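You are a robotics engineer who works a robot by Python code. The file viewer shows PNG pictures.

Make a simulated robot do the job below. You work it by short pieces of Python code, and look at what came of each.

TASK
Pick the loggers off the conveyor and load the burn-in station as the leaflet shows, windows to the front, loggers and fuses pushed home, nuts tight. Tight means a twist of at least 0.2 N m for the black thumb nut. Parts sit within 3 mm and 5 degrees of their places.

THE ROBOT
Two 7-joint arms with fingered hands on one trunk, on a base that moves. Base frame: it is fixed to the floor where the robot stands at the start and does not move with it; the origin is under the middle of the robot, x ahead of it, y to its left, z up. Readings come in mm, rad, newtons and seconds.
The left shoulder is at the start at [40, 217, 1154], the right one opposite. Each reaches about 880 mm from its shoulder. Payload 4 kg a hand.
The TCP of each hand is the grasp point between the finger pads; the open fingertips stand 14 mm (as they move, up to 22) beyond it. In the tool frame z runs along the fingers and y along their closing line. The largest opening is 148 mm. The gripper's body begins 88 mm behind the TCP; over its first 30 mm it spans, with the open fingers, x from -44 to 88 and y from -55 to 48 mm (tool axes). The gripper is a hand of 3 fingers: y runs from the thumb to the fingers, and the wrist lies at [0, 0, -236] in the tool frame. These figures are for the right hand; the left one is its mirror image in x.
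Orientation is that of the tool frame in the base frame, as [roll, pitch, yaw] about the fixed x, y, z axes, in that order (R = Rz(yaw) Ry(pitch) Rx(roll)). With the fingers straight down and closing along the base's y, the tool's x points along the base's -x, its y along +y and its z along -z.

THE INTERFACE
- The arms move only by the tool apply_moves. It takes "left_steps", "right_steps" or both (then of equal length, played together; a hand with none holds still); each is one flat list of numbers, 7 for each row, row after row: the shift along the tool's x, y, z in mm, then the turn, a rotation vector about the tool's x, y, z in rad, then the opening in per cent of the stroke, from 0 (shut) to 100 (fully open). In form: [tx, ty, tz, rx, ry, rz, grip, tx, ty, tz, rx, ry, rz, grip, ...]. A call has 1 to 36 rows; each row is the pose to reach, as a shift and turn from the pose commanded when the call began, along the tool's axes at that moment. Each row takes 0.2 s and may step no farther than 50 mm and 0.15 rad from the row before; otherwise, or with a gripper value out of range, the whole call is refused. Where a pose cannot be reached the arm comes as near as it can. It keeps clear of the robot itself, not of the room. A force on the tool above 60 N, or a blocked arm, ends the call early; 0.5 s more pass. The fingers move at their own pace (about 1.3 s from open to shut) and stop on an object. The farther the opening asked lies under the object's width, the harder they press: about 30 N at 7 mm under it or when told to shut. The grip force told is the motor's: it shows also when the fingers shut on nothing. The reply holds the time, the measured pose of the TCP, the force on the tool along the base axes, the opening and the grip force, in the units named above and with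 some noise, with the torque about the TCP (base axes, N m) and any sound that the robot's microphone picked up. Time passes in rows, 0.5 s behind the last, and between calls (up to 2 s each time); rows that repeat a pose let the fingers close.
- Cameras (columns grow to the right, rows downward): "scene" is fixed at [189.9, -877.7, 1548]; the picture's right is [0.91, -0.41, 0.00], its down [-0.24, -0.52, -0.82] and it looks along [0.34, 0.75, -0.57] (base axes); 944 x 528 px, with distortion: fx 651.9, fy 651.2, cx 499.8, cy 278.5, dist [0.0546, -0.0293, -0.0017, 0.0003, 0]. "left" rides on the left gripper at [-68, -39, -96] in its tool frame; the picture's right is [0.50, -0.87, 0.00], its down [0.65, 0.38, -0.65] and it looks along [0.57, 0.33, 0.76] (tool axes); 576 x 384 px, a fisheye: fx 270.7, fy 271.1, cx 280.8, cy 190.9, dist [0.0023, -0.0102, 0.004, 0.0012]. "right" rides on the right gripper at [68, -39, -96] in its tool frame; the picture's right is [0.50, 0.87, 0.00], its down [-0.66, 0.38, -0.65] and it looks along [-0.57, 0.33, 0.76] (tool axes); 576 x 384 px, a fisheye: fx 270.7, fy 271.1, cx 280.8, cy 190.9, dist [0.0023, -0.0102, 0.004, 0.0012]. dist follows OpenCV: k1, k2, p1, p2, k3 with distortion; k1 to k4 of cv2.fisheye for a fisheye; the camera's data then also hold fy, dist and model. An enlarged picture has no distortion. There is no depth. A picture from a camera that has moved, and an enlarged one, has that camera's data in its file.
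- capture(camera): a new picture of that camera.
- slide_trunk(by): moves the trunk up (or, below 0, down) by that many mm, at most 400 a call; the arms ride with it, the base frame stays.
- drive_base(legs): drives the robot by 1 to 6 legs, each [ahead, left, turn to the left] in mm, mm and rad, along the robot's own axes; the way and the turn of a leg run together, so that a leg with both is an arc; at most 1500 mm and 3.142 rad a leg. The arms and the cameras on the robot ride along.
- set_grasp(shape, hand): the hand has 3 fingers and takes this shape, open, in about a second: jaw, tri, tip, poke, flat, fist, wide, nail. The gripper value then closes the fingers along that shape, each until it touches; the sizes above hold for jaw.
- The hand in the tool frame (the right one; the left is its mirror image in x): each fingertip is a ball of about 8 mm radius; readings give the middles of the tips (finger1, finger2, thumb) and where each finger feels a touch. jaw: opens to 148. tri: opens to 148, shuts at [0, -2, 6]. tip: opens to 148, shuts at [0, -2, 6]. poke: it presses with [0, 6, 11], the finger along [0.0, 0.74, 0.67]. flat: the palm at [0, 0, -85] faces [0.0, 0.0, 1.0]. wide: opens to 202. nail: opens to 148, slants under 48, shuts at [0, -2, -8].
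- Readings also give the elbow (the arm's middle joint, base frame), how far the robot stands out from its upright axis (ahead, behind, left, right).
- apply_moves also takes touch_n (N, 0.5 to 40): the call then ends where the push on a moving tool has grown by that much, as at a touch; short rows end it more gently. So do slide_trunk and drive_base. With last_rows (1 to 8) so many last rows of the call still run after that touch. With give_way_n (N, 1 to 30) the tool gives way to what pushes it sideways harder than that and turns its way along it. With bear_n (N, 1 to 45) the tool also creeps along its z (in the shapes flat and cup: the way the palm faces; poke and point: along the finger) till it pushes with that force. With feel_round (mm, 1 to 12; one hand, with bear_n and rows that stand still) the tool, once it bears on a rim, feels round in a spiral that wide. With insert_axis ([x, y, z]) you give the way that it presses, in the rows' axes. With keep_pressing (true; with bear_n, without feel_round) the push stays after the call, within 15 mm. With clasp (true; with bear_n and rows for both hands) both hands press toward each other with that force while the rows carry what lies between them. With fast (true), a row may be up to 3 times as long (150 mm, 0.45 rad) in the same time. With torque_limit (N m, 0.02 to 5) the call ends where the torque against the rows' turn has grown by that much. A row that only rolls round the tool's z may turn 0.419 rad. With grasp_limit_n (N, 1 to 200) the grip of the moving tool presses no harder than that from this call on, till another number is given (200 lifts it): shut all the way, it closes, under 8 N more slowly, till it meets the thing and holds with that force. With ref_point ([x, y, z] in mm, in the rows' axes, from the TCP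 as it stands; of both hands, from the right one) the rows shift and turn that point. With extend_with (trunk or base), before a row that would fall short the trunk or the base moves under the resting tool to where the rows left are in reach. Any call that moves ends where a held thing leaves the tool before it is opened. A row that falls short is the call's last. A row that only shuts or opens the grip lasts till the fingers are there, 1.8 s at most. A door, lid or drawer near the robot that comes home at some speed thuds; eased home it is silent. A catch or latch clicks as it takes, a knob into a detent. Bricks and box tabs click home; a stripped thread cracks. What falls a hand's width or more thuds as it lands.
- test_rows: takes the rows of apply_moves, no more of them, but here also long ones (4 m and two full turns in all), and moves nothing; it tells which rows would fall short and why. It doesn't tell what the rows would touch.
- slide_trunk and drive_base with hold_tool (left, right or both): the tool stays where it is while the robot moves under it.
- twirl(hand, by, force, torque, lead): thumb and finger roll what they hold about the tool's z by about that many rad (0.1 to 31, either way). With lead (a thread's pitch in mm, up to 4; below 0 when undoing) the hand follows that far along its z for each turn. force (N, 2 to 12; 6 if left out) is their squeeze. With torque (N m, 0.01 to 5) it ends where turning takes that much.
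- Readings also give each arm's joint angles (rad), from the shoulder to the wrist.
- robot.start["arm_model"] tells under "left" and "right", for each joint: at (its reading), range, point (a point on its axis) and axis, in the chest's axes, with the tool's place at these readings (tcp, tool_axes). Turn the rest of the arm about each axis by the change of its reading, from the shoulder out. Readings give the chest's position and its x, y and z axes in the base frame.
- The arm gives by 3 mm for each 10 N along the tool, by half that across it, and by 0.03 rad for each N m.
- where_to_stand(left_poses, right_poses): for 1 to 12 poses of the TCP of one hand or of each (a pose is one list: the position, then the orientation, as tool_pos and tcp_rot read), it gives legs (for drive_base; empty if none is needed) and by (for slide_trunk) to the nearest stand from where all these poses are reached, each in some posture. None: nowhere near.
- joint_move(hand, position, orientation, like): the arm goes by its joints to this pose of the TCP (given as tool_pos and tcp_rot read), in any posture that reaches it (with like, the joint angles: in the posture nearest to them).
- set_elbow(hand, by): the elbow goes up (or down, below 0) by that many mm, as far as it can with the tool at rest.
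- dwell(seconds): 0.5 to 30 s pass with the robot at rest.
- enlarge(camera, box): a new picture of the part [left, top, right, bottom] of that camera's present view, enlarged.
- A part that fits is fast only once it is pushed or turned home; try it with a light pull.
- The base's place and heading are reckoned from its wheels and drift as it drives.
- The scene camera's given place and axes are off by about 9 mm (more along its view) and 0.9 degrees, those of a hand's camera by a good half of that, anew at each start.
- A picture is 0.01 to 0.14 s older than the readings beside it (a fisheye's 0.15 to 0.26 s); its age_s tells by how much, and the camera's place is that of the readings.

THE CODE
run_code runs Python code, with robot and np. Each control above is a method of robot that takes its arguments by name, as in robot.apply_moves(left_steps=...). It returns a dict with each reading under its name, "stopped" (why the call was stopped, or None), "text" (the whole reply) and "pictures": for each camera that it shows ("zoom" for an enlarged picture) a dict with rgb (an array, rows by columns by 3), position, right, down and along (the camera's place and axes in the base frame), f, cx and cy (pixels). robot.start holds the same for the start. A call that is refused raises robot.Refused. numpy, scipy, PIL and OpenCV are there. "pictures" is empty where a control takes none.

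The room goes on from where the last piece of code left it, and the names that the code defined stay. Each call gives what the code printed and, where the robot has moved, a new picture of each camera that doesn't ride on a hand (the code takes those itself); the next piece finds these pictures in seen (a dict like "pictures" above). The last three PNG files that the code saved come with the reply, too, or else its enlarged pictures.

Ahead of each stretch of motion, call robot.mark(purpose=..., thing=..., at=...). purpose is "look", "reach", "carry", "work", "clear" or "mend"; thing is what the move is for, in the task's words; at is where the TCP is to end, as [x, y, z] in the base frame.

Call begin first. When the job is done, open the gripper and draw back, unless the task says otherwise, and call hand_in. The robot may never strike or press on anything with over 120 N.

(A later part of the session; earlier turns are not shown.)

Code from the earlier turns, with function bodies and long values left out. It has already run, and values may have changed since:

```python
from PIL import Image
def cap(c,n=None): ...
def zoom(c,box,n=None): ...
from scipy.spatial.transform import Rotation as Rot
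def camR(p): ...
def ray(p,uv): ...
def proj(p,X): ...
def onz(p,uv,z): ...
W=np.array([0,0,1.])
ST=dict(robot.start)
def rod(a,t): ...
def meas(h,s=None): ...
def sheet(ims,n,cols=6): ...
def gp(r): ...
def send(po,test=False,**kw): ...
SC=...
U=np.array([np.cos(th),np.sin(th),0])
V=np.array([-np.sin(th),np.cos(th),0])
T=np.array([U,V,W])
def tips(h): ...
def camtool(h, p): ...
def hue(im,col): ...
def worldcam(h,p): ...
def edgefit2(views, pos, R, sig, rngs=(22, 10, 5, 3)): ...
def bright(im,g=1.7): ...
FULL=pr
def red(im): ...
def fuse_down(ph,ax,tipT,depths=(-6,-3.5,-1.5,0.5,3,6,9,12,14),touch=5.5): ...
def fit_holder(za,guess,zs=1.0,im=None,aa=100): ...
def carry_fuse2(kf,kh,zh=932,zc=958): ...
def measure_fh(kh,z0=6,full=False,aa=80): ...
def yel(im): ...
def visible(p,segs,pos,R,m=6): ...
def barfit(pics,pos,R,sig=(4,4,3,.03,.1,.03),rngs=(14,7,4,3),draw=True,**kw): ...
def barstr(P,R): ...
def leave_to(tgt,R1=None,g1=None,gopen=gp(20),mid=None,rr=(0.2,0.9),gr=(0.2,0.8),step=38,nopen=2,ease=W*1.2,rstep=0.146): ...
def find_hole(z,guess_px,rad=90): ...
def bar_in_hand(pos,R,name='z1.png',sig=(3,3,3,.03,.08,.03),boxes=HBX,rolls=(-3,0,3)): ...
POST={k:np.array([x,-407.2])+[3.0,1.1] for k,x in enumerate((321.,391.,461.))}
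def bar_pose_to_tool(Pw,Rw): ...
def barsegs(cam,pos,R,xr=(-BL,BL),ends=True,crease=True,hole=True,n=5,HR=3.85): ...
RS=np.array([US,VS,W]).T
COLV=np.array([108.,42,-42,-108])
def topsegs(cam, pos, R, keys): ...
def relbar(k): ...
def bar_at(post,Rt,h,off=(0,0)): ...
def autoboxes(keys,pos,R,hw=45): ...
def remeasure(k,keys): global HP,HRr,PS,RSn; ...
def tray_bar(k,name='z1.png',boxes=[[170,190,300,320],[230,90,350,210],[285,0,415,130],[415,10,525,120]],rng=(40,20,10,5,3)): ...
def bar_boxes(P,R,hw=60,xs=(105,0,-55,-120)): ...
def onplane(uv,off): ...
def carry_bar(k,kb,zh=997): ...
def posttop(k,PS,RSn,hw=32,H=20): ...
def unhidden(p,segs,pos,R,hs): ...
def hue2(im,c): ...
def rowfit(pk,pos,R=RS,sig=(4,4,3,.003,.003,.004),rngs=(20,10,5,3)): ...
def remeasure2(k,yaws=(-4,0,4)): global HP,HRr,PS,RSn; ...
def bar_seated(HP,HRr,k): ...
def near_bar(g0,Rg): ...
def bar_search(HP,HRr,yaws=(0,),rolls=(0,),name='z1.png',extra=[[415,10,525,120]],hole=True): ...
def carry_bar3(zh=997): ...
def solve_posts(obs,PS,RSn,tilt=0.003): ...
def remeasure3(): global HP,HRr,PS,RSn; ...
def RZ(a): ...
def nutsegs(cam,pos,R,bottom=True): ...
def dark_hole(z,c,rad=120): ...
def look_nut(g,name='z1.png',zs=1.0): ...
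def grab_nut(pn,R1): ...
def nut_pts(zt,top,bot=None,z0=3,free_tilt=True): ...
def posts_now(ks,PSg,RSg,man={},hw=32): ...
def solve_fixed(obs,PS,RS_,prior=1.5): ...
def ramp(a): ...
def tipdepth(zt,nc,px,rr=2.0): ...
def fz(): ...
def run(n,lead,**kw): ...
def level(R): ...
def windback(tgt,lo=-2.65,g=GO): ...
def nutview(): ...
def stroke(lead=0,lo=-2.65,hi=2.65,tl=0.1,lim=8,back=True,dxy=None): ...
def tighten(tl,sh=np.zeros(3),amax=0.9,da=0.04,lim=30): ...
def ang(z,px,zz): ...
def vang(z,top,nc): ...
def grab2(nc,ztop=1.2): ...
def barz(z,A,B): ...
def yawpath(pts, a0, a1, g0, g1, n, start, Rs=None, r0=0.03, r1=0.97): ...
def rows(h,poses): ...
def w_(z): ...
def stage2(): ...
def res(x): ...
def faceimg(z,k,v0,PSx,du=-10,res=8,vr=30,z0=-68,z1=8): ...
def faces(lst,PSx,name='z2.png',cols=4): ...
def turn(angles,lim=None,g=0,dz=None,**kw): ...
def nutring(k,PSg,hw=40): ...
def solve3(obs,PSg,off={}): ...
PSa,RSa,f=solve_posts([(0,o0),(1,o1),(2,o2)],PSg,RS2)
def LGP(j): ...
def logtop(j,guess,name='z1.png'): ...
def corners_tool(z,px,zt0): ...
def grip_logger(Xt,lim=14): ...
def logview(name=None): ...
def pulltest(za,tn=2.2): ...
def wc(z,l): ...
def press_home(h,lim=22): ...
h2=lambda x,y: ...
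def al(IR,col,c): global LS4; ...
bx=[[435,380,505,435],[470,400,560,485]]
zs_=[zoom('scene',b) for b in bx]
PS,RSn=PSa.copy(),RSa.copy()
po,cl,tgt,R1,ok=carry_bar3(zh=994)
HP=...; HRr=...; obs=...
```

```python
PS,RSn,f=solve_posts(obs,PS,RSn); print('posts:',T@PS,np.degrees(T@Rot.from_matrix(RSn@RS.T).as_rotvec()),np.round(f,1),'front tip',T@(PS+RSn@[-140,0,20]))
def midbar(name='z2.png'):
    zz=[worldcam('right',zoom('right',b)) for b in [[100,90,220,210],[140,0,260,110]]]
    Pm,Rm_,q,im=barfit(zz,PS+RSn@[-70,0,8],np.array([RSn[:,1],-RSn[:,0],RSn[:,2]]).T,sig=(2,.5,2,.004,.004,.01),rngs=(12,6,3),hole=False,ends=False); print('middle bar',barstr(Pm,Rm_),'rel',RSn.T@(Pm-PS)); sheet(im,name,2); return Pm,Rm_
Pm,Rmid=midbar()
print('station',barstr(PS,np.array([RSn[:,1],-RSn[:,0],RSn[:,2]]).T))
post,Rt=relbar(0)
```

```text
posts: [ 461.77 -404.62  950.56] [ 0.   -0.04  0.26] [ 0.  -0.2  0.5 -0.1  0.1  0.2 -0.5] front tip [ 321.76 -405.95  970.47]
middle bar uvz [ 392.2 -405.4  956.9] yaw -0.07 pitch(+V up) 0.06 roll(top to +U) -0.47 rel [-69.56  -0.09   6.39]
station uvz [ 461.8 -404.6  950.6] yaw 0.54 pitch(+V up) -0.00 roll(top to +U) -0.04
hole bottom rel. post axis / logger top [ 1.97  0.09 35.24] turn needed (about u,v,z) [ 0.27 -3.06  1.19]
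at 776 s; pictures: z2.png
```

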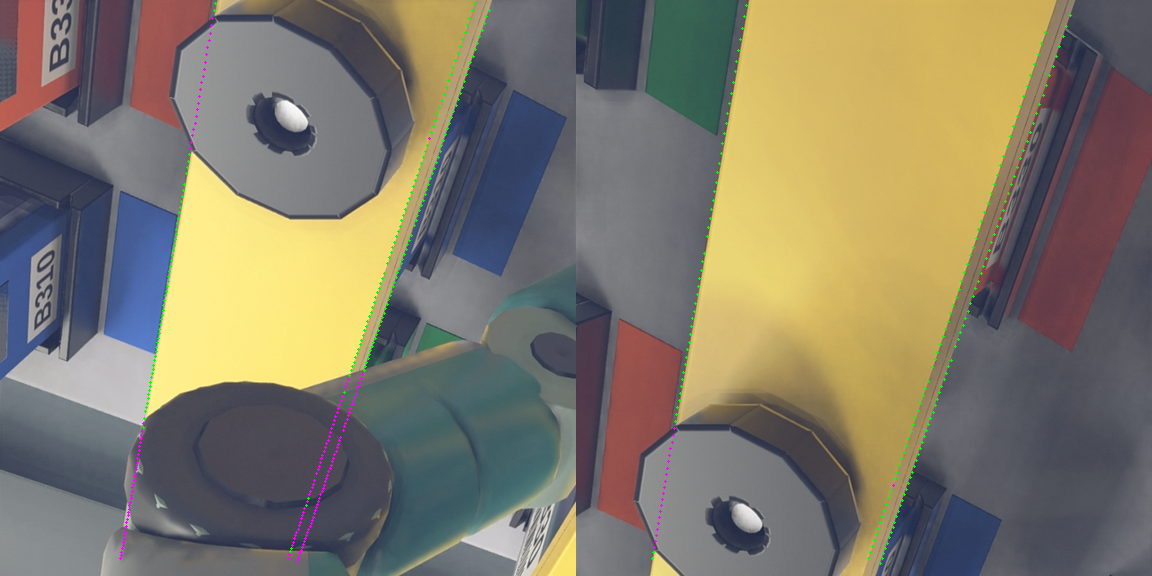

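```python
FW=worldcam('right',dict(FULL))
def marks(keys,PS,RSn,name='z2.png'):
    out={};ims=[]
    for k in keys:
        o=PS+RSn@[(k[0]-2)*70,COLV[k[1]],-63.1]; c=proj(worldcam('right',dict(FULL)),o+RSn@[-22,0,0])[0]; print(k,np.round(c))
        if not(0<c[0]<576 and 0<c[1]<384): continue
        c=np.clip(c,[36,36],[540,348]); zw=worldcam('right',zoom('right',[c[0]-36,c[1]-36,c[0]+36,c[1]+36])); im=bright(zw['rgb'],1.4).copy()
        q=dict(zw); q['position']=RSn.T@(np.array(zw['position'])-o); q['right'],q['down'],q['along']=(RSn.T@camR(zw)).T
        d,_,qq=edgefit2([(q,[hue(zw['rgb'],SC[k])],[((-28.2,-20,0),(-28.2,20,0),(1,0,0),0),((-27,-22.1,0),(-20,-22.1,0),(0,1,0),0),((-27,22.1,0),(-20,22.1,0),(0,1,0),0)],1,im)],np.zeros(3),np.eye(3),[3,3,.01,1e-4,1e-4,1e-4],rngs=(24,10,5,3))
        print(k,d,qq[0]); out[k]=d; ims.append(im)
    sheet(ims,name,2); return out
mk_=marks([(1,1),(1,2),(1,3),(1,0)],PS,RSn)
```

```text
(1, 1) [203. 115.]
(1, 1) [ 0.28 -0.36 -0.  ] 100/-0.0 100/0.0 0/9.0
(1, 2) [248.  23.]
(1, 2) [0.14 0.71 0.  ] 100/-0.0 85/-0.1 0/9.0
(1, 3) [296. -53.]
(1, 0) [181. 171.]
(1, 0) [ 0.   -0.71 -0.  ] 0/9.0 71/-0.0 0/9.0
at 776 s; pictures: z2.png
```

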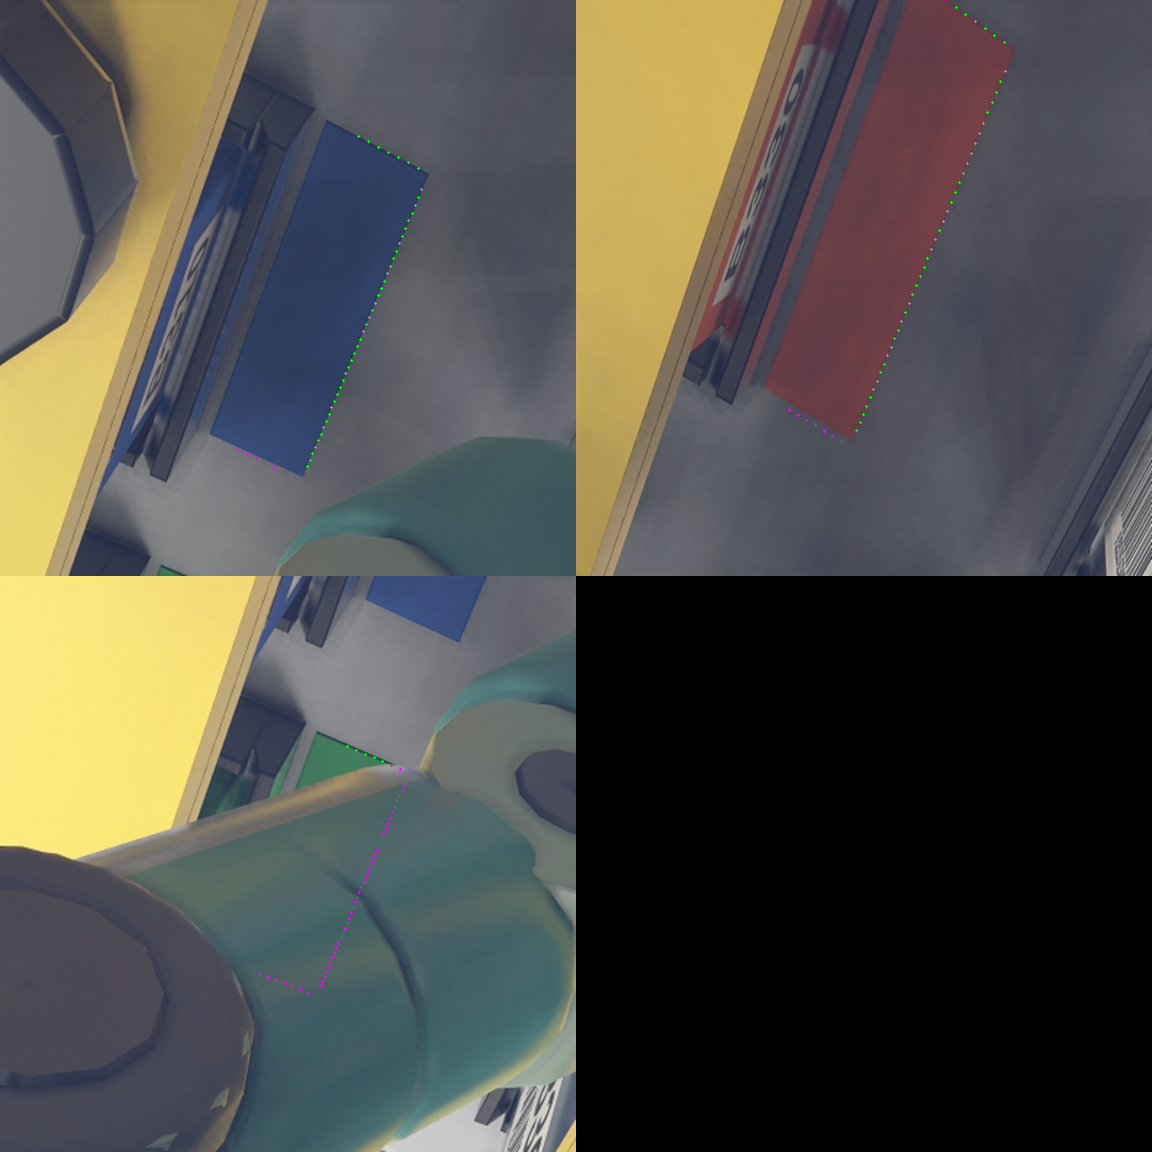

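```python
RSn=rod([0,0,1],np.radians(-0.08))@RSn; PS=PS+RSn@[0.1,-0.1,0]
post,Rt=relbar(0); a=bar_at(post,Rt,23.5); p,R=meas('right'); Rh=R@Rot.from_rotvec(Rot.from_matrix(R.T@a[1]).as_rotvec()*0.6).as_matrix()
po={'right':[(p+(a[0]-p)*0.45,Rh,0),(p+(a[0]-p)*0.85,a[1],0),a,a,a]}
t=send(po,test=True); print(t)
if t.startswith('every'):
    r=send(po); cap('right')
    HP,HRr=bar_search(HP,HRr)
    obs,ims=posts_now([1,2],PS,RSn); sheet(ims,'z2.png',2)
    PS_,RS_,f=solve_posts(obs,PS,RSn); print('posts:',T@PS_,barstr(PS_,np.array([RS_[:,1],-RS_[:,0],RS_[:,2]]).T),np.round(f,1),'front tip',T@(PS_+RS_@[-140,0,20]))
```

```text
hole bottom rel. post axis / logger top [ 1.87  0.   35.24] turn needed (about u,v,z) [ 0.28 -3.06  1.11]
every row is in reach
t=777.4 stopped=None
 L [ 384.4 -109.2 1139.7] F=[ 0.3  0.  -0.5] open=54.7 gf=0.1 margin=0.45
 R [ 314.4 -408.3  978.3] F=[-1.   0.3 -0.7] open=34.9 gf=9.2 margin=0.07
  >> left_mean force: [-0.12, 0.1, 0.04]
  >> right_mean force: [0.18, -0.04, -0.45]
in tool [-0.57 -9.78 -4.24] | world uvz [ 323.9 -407.5  983.1] yaw 0.39 pitch(+V up) -0.07 roll(top to +U) -0.14 [93]
post 1 tip rel. model [2.46 0.15 0.  ] score 8.3
post 2 tip rel. model [4.14 3.49 0.  ] score 3.8
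posts: [ 464.22 -403.59  951.61] uvz [ 464.2 -403.6  951.6] yaw 1.49 pitch(+V up) -0.00 roll(top to +U) -0.38 [ 0.5 -2.2  4.6 -0.6  1.2  2.3 -4.7] front tip [ 324.14 -407.23  970.67]
at 777 s; pictures: scene, z1.png, z2.png
```

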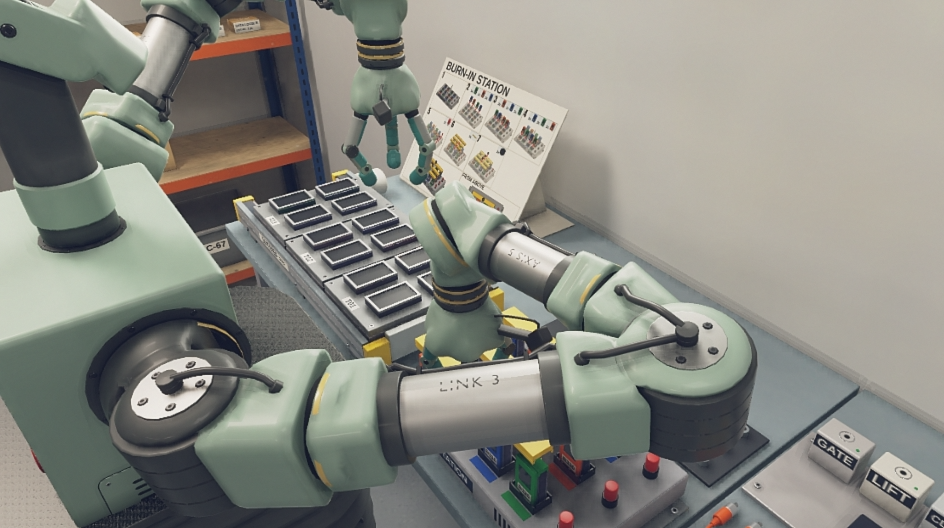

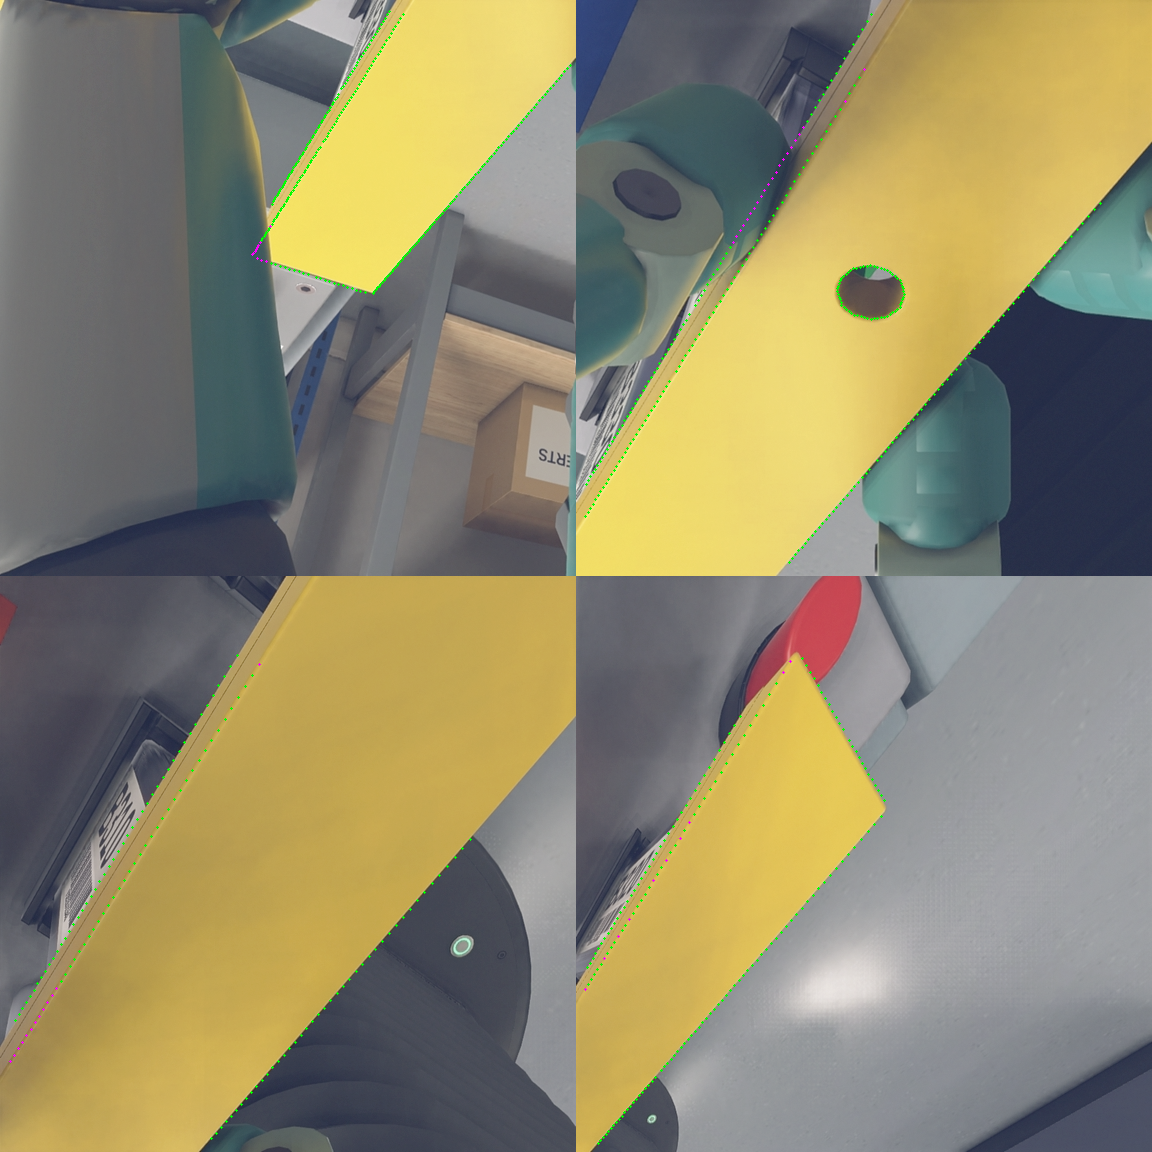

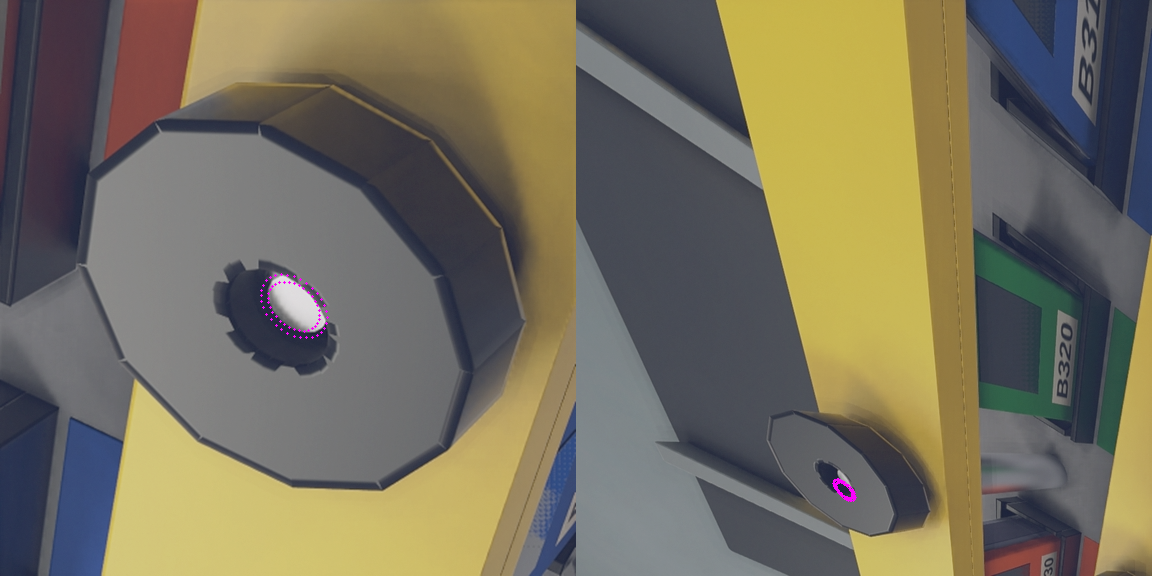

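```python
o1=[(1,(obs[0][1][0],np.array([297.,301.])))]
for dz in (-1,0,1):
    z,b=o1[0][1]; X=onz(z,b,(PS+RSn@[-70,0,20])[2]+dz); print('dz',dz,'post1',RSn.T@(X-PS)+[70,0,-20])
PS2=PS+RSn@[2.3,-0.3,0]
mk_=marks([(1,1),(1,2)],PS2,RSn)
PSk=PS; PS=PS2; Pm,Rmid=midbar('z3.png'); PS=PSk
```

```text
dz -1 post1 [ 2.69  0.27 -1.  ]
dz 0 post1 [ 2.32 -0.38 -0.  ]
dz 1 post1 [ 1.96 -1.02  1.  ]
(1, 1) [203. 121.]
(1, 1) [-0.3  -0.37 -0.  ] 100/0.0 100/-0.0 0/9.0
(1, 2) [251.  27.]
(1, 2) [-0.17 -0.05 -0.  ] 100/-0.0 100/-0.0 0/9.0
middle bar uvz [ 394.2 -405.6  958.6] yaw 0.01 pitch(+V up) 0.11 roll(top to +U) -0.47 rel [-69.97  -0.01   8.05]
at 777 s; pictures: z2.png, z3.png
```

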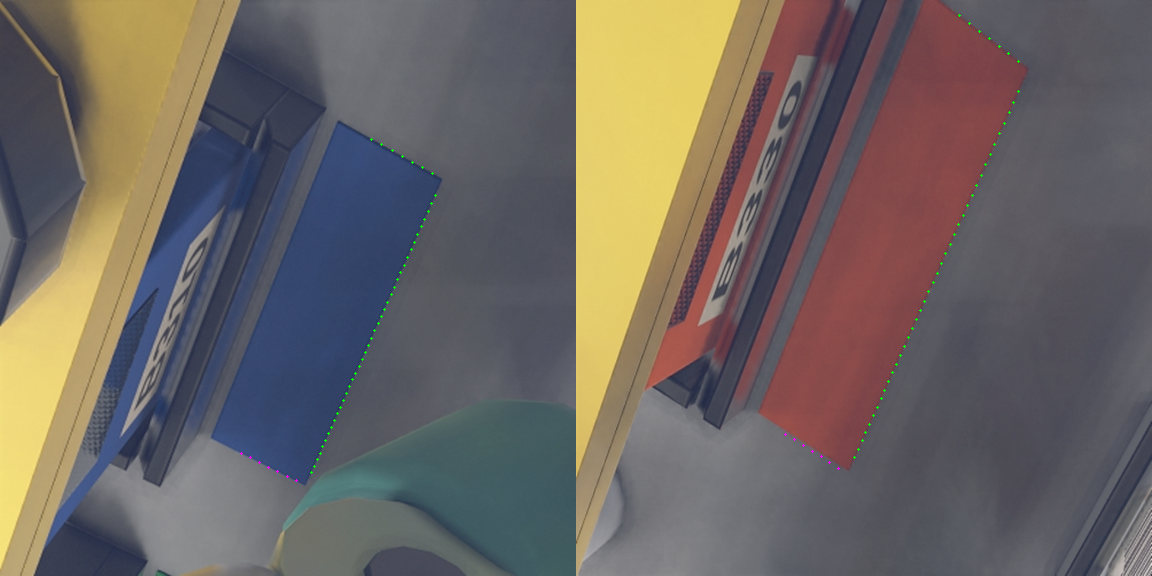

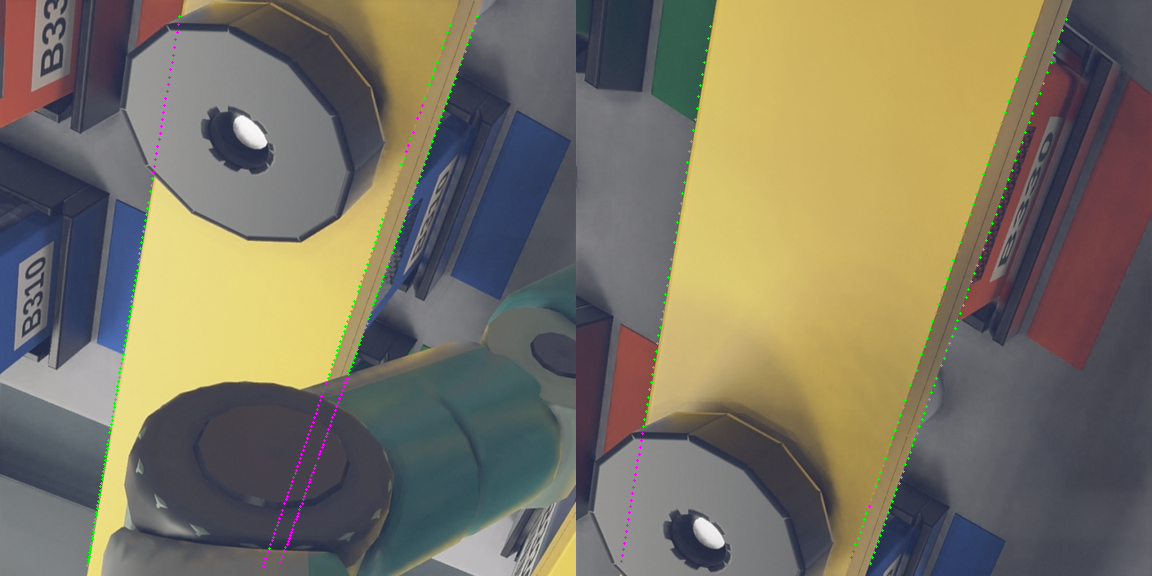

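```python
PS=PS+RSn@[2.15,-0.5,0]; RSn=rod([0,0,1],np.radians(0.05))@RSn
post,Rt=relbar(0)
po={'right':[bar_at(post,Rt,h) for h in (22.5,21,19,16,13,10,8)]}; po['right'].append(po['right'][-1])
t=send(po,test=True); print(t)
if t.startswith('every'):
    robot.mark(purpose='carry',thing='front clamp bar',at=list(bar_at(post,Rt,0)[0]))
    r=send(po,touch_n=3); cap('right','r.png'); tips('right'); print(ST['right_ft_torque']); relbar(0)
    z=camtool('right',zoom('right',[245,150,305,210])); Image.fromarray(bright(z['rgb'],1.3)).save('z2.png')
```

```text
hole bottom rel. post axis / logger top [-0.1  -1.04 24.66] turn needed (about u,v,z) [0.07 0.11 0.13]
every row is in reach
t=779.2 stopped=None
 L [ 384.5 -109.3 1139.7] F=[-0.9 -0.2 -0.6] open=54.7 gf=0.2 margin=0.45
 R [ 314.7 -405.9  963.1] F=[-0.3  0.5 -0.7] open=34.9 gf=9.2 margin=0.06
right tips [[15.1, 10.5, 3.5], [-17.7, 10.9, 3.7], [-0.5, -29.1, 5.8]] {'right_touch': [[15.5, 4.6, 4.9], [-18.1, 4.6, 4.2], [0.4, -24.1, 6.5]]}
[0.02, -0.03, 0.01]
hole bottom rel. post axis / logger top [0.21 1.34 9.46] turn needed (about u,v,z) [0.07 0.11 0.13]
at 779 s; pictures: scene, r.png, z2.png
```

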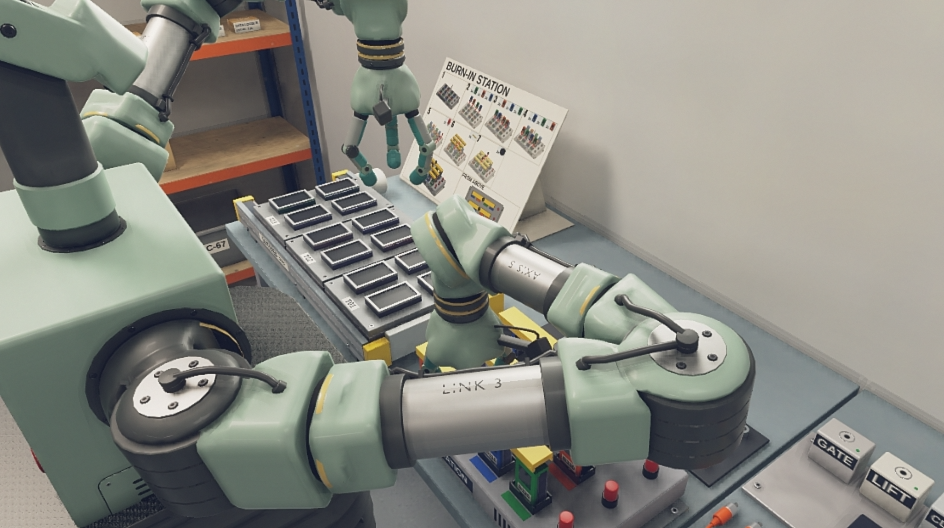

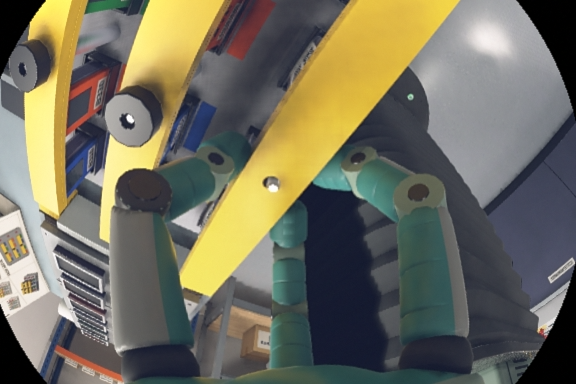

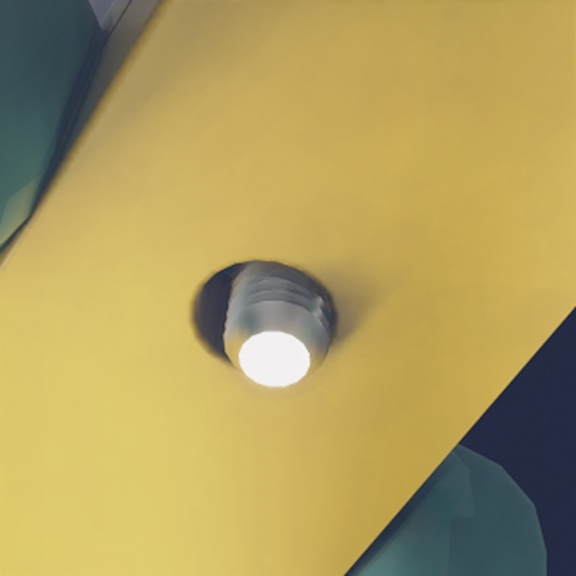

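```python
p,R=meas('right'); Pb=p+R@HP; Q=rod([0,0,1],np.radians(0.35)); R1=Q@R; s=-U*0.9-V*0.6
pos=lambda d:Pb+s-W*d-R1@HP
po={'right':[(pos(d),R1,0) for d in (0.5,2.5,4.5,6,7.3,8.3,9)]}; po['right'].append(po['right'][-1])
r=send(po,touch_n=2.5); cap('right','r.png'); tips('right'); print(ST['right_ft_torque']); relbar(0)
z=camtool('right',zoom('right',[245,160,305,220])); Image.fromarray(bright(z['rgb'],1.3)).save('z2.png')
a=zoom('scene',[500,435,570,480]); Image.fromarray(bright(a['rgb'],1.3)).save('z3.png')
```

```text
t=781.0 stopped=None
 L [ 384.2 -109.3 1139.8] F=[-0.6  0.   0.3] open=54.7 gf=0.1 margin=0.45
 R [ 314.3 -406.   953.2] F=[ 0.4 -0.9  1.7] open=34.9 gf=9.0 margin=0.06
right tips [[15.1, 10.5, 3.5], [-17.7, 10.9, 3.7], [-0.5, -29.1, 5.8]] {'right_touch': [[14.2, 5.1, 5.5], [-17.4, 3.5, 4.6], [-0.8, -24.2, 6.1]]}
[-0.03, -0.06, -0.03]
hole bottom rel. post axis / logger top [-0.24  1.29 -0.45] turn needed (about u,v,z) [ 0.19  0.05 -0.28]
at 781 s; pictures: scene, r.png, z2.png, z3.png
```

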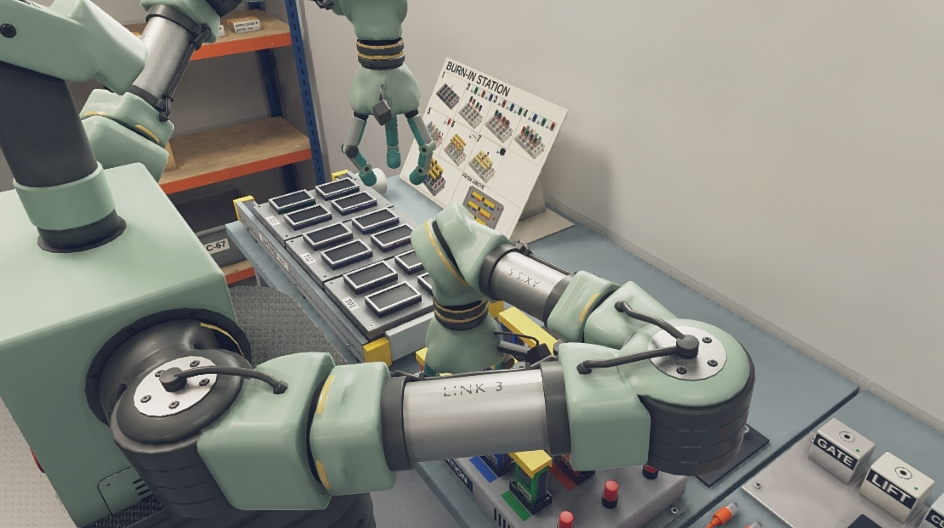

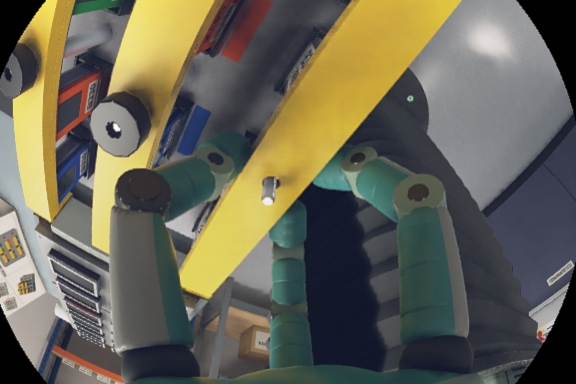

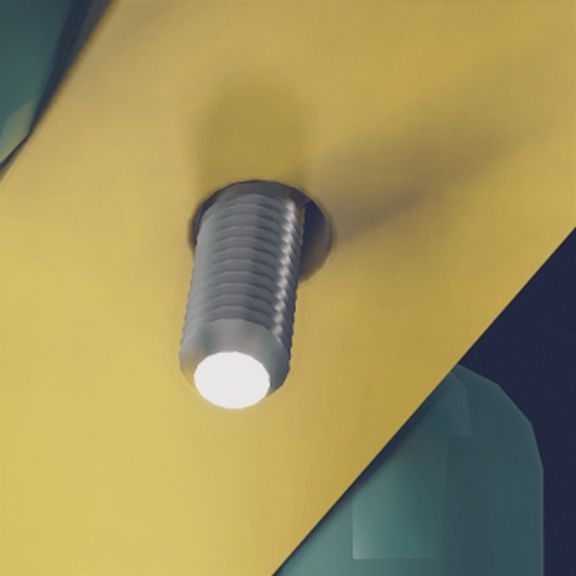

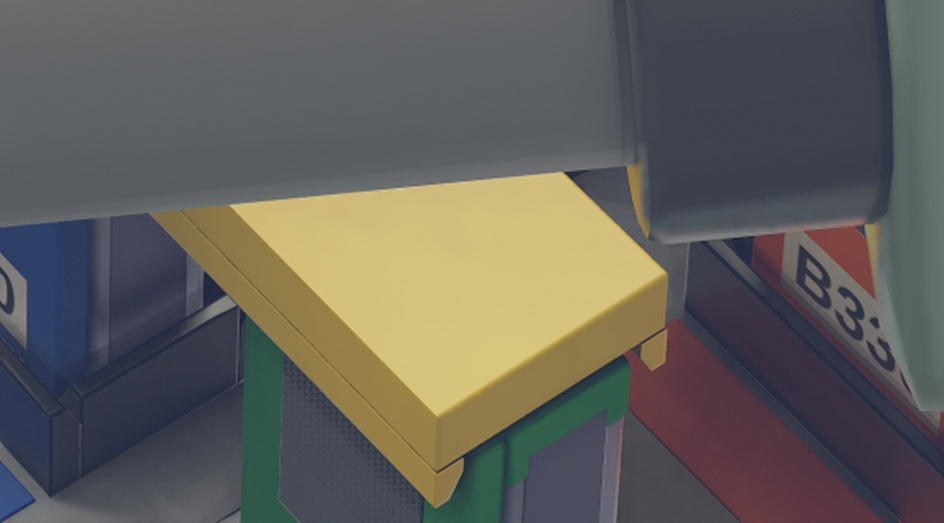

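```python
p,R=meas('right'); P_,Rn_=bar_seated(HP,HRr,0)
hc=np.array([261.,235.]); o,d=ray(z,hc); Hh=o+d*(HP[2]-o[2])/d[2]; print('hole in tool',Hh,HP)
for hh in (11,11.5,12,12.5):
    n=R.T@W; o,d=ray(z,np.array([232.,379.])); t=((Hh+n*hh-o)@n)/(d@n); X=o+d*t; print(hh,'hole rel. post (u,v)',np.round(T@(R@(Hh-(X-n*hh))),2))
Image.fromarray(bright(a['rgb'],1.5)[280:523,400:720]).resize((1600,1215),Image.BICUBIC).save('z3.png')
print('station',barstr(PS,Rt))
mk_=marks([(1,1),(1,2)],PS,RSn); Pm,Rmid=midbar('z2.png')
```

```text
[-0.82 -9.95 -4.51] uvz [ 323.9 -404.9  958.3] yaw 0.38 pitch(+V up) 0.69 roll(top to +U) 0.03 ['100/-0.9 100/-0.2 100/0.1 100/-0.7 95/0.1 77/0.3 58/0.1 100/0.5', '100/-0.2 58/-1.3 100/-0.5 100/-1.0 100/-0.6 100/-0.3', '95/1.0 100/0.5 85/0.0', '100/0.8 100/0.8']
hole in tool [-0.61 -9.87 -4.24] [-0.57 -9.78 -4.24]
11 hole rel. post (u,v) [ 0.01 -1.45 -0.  ]
11.5 hole rel. post (u,v) [-0.17 -1.04 -0.  ]
12 hole rel. post (u,v) [-0.36 -0.63  0.  ]
12.5 hole rel. post (u,v) [-0.54 -0.22  0.  ]
station uvz [ 464.  -405.2  950.6] yaw 0.51 pitch(+V up) -0.00 roll(top to +U) -0.04
(1, 1) [194. 132.]
(1, 1) [0.47 1.09 0.  ] 95/-0.0 100/-0.0 0/9.0
(1, 2) [247.  26.]
(1, 2) [0.23 1.96 0.  ] 100/-0.1 100/-0.1 0/9.0
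middle bar uvz [ 394.8 -406.   957.2] yaw -0.06 pitch(+V up) 0.08 roll(top to +U) -0.55 rel [-69.27  -0.15   6.68]
at 781 s; pictures: z1.png, z3.png, z2.png
```

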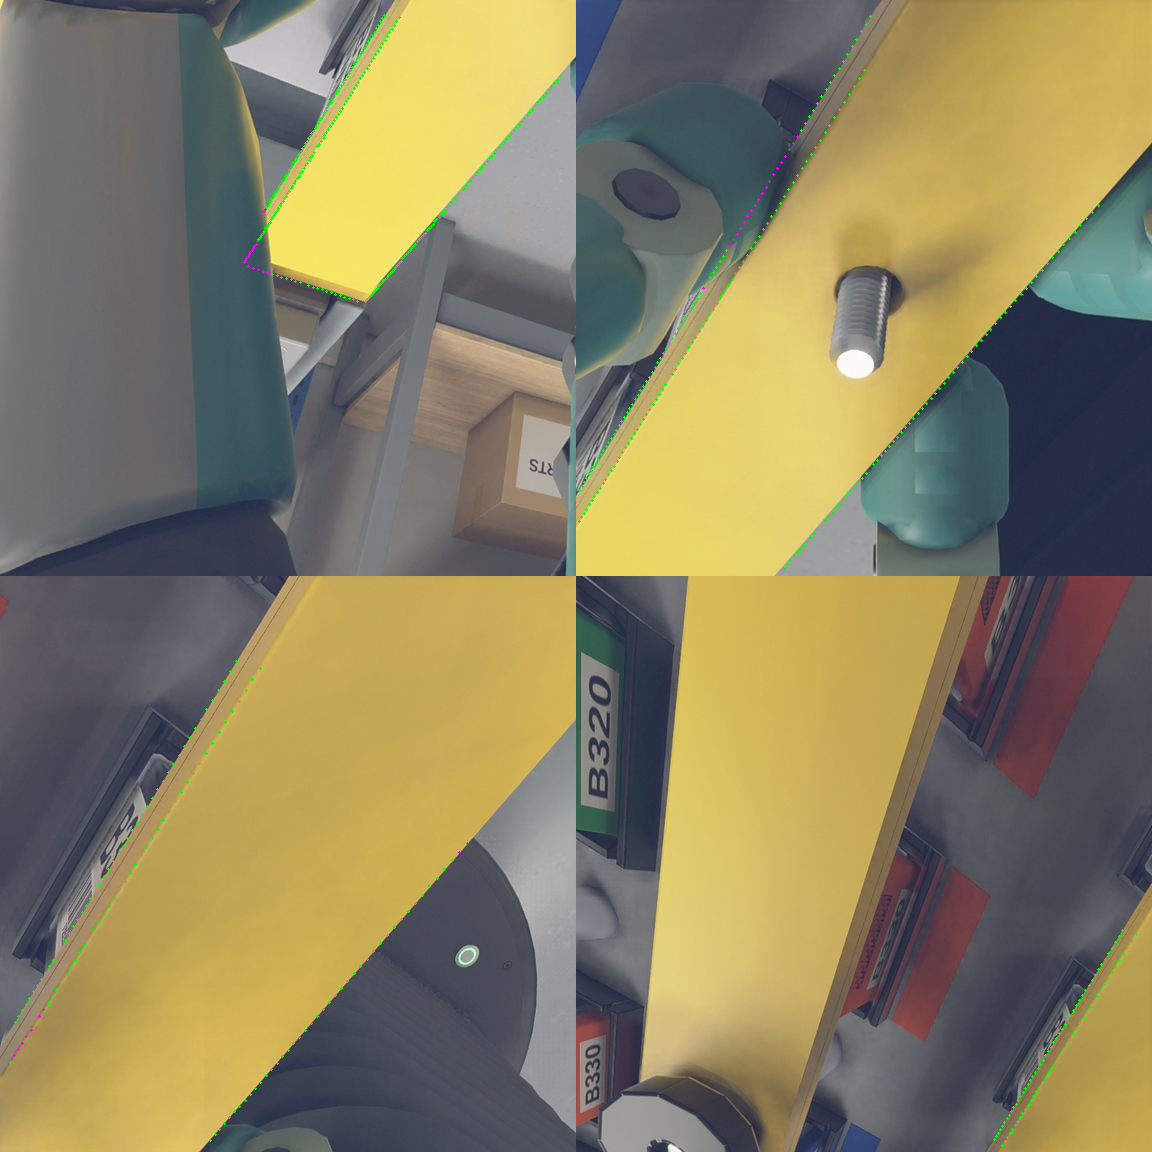

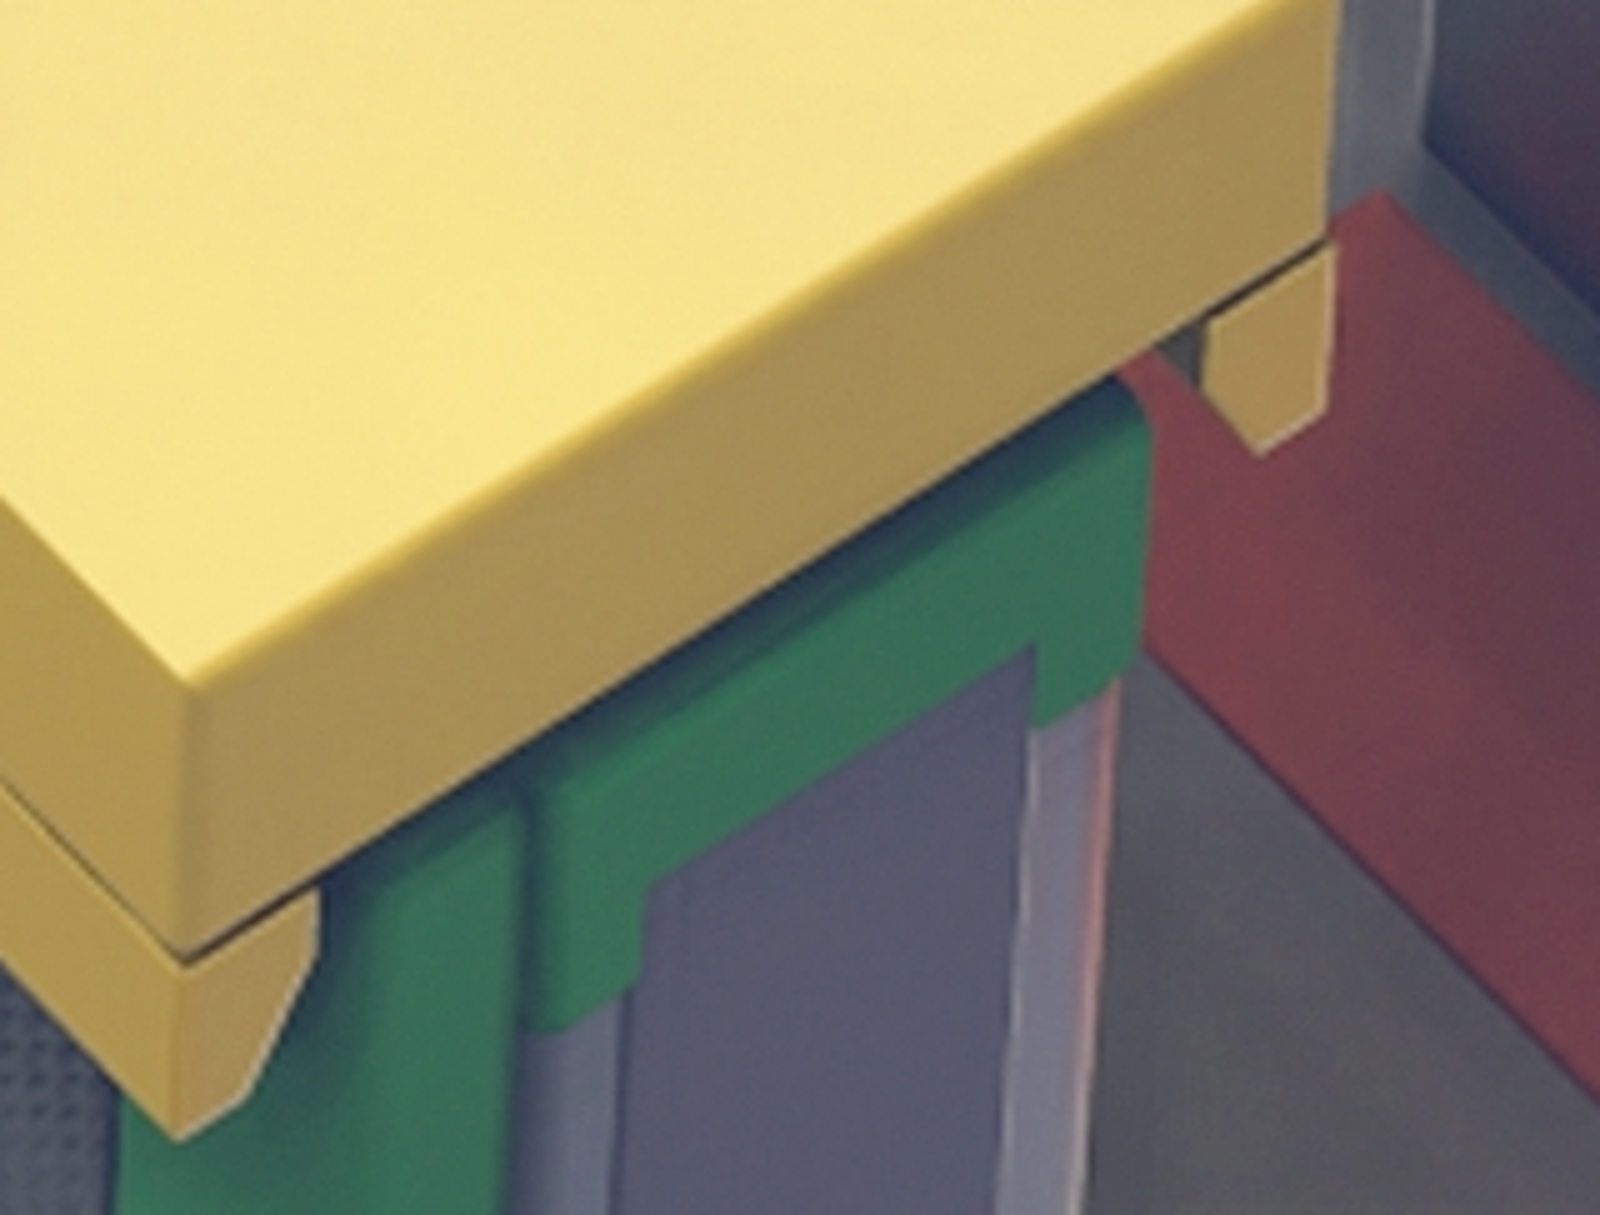

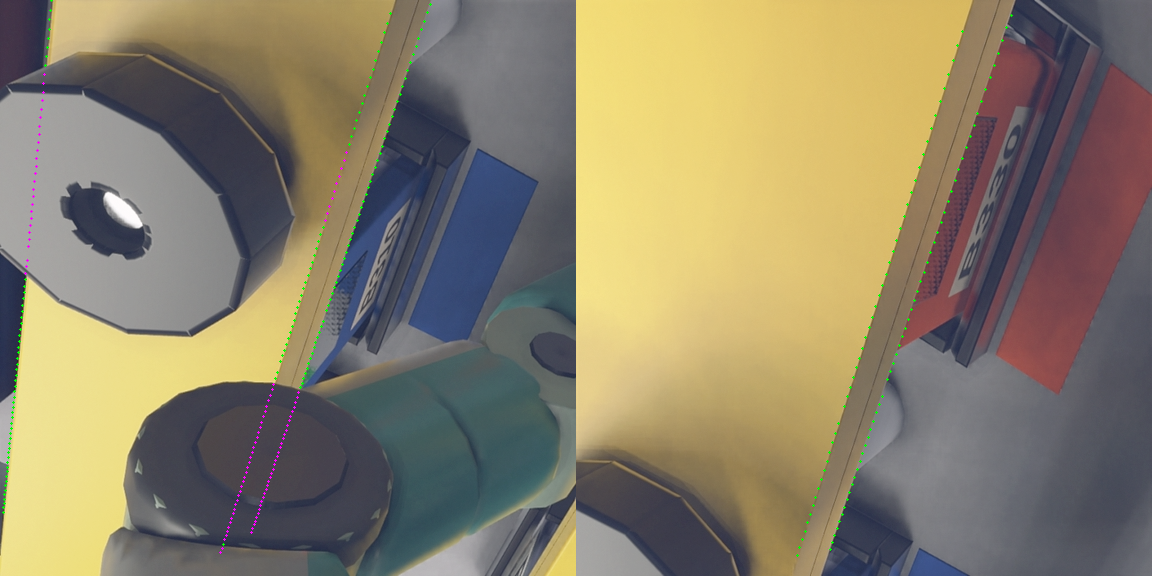

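```python
robot.mark(purpose='clear',thing='front clamp bar',at=list(meas('right')[0]+W*20))
p,R=meas('right'); r=send({'right':[(p,R,gp(35))]*2+[(p+W*3,R,gp(36)),(p+W*12,R,gp(36)),(p+W*20,R,gp(36)),(p+W*20,R,gp(36))]}); tips('right'); cap('right','r.png')
p,R=meas('right'); Pb0=PS+RSn@[-140,0,8]; c=proj(worldcam('right',dict(FULL)),Pb0+W*6)[0]
z=worldcam('right',zoom('right',[c[0]-25,c[1]-25,c[0]+25,c[1]+25])); Image.fromarray(bright(z['rgb'],1.3)).save('z2.png')
a=zoom('scene',[500,435,570,480]); Image.fromarray(bright(a['rgb'],1.5)[280:523,400:720]).resize((1600,1215),Image.BICUBIC).save('z3.png')
```

```text
t=783.4 stopped=None
 L [ 384.2 -109.1 1139.8] F=[ 0.1 -0.3 -0.5] open=54.7 gf=0.0 margin=0.45
 R [ 312.6 -408.7  972.4] F=[ 0.9  0.1 -0.5] open=55.9 gf=0.0 margin=0.06
right tips [[31.0, 16.6, 5.8], [-30.4, 18.1, 6.1], [0.0, -35.8, 6.4]] {'right_touch': [[14.2, 5.1, 5.5], [-17.4, 3.5, 4.6], [-0.8, -24.2, 6.1]]}
at 783 s; pictures: scene, r.png, z2.png, z3.png
```

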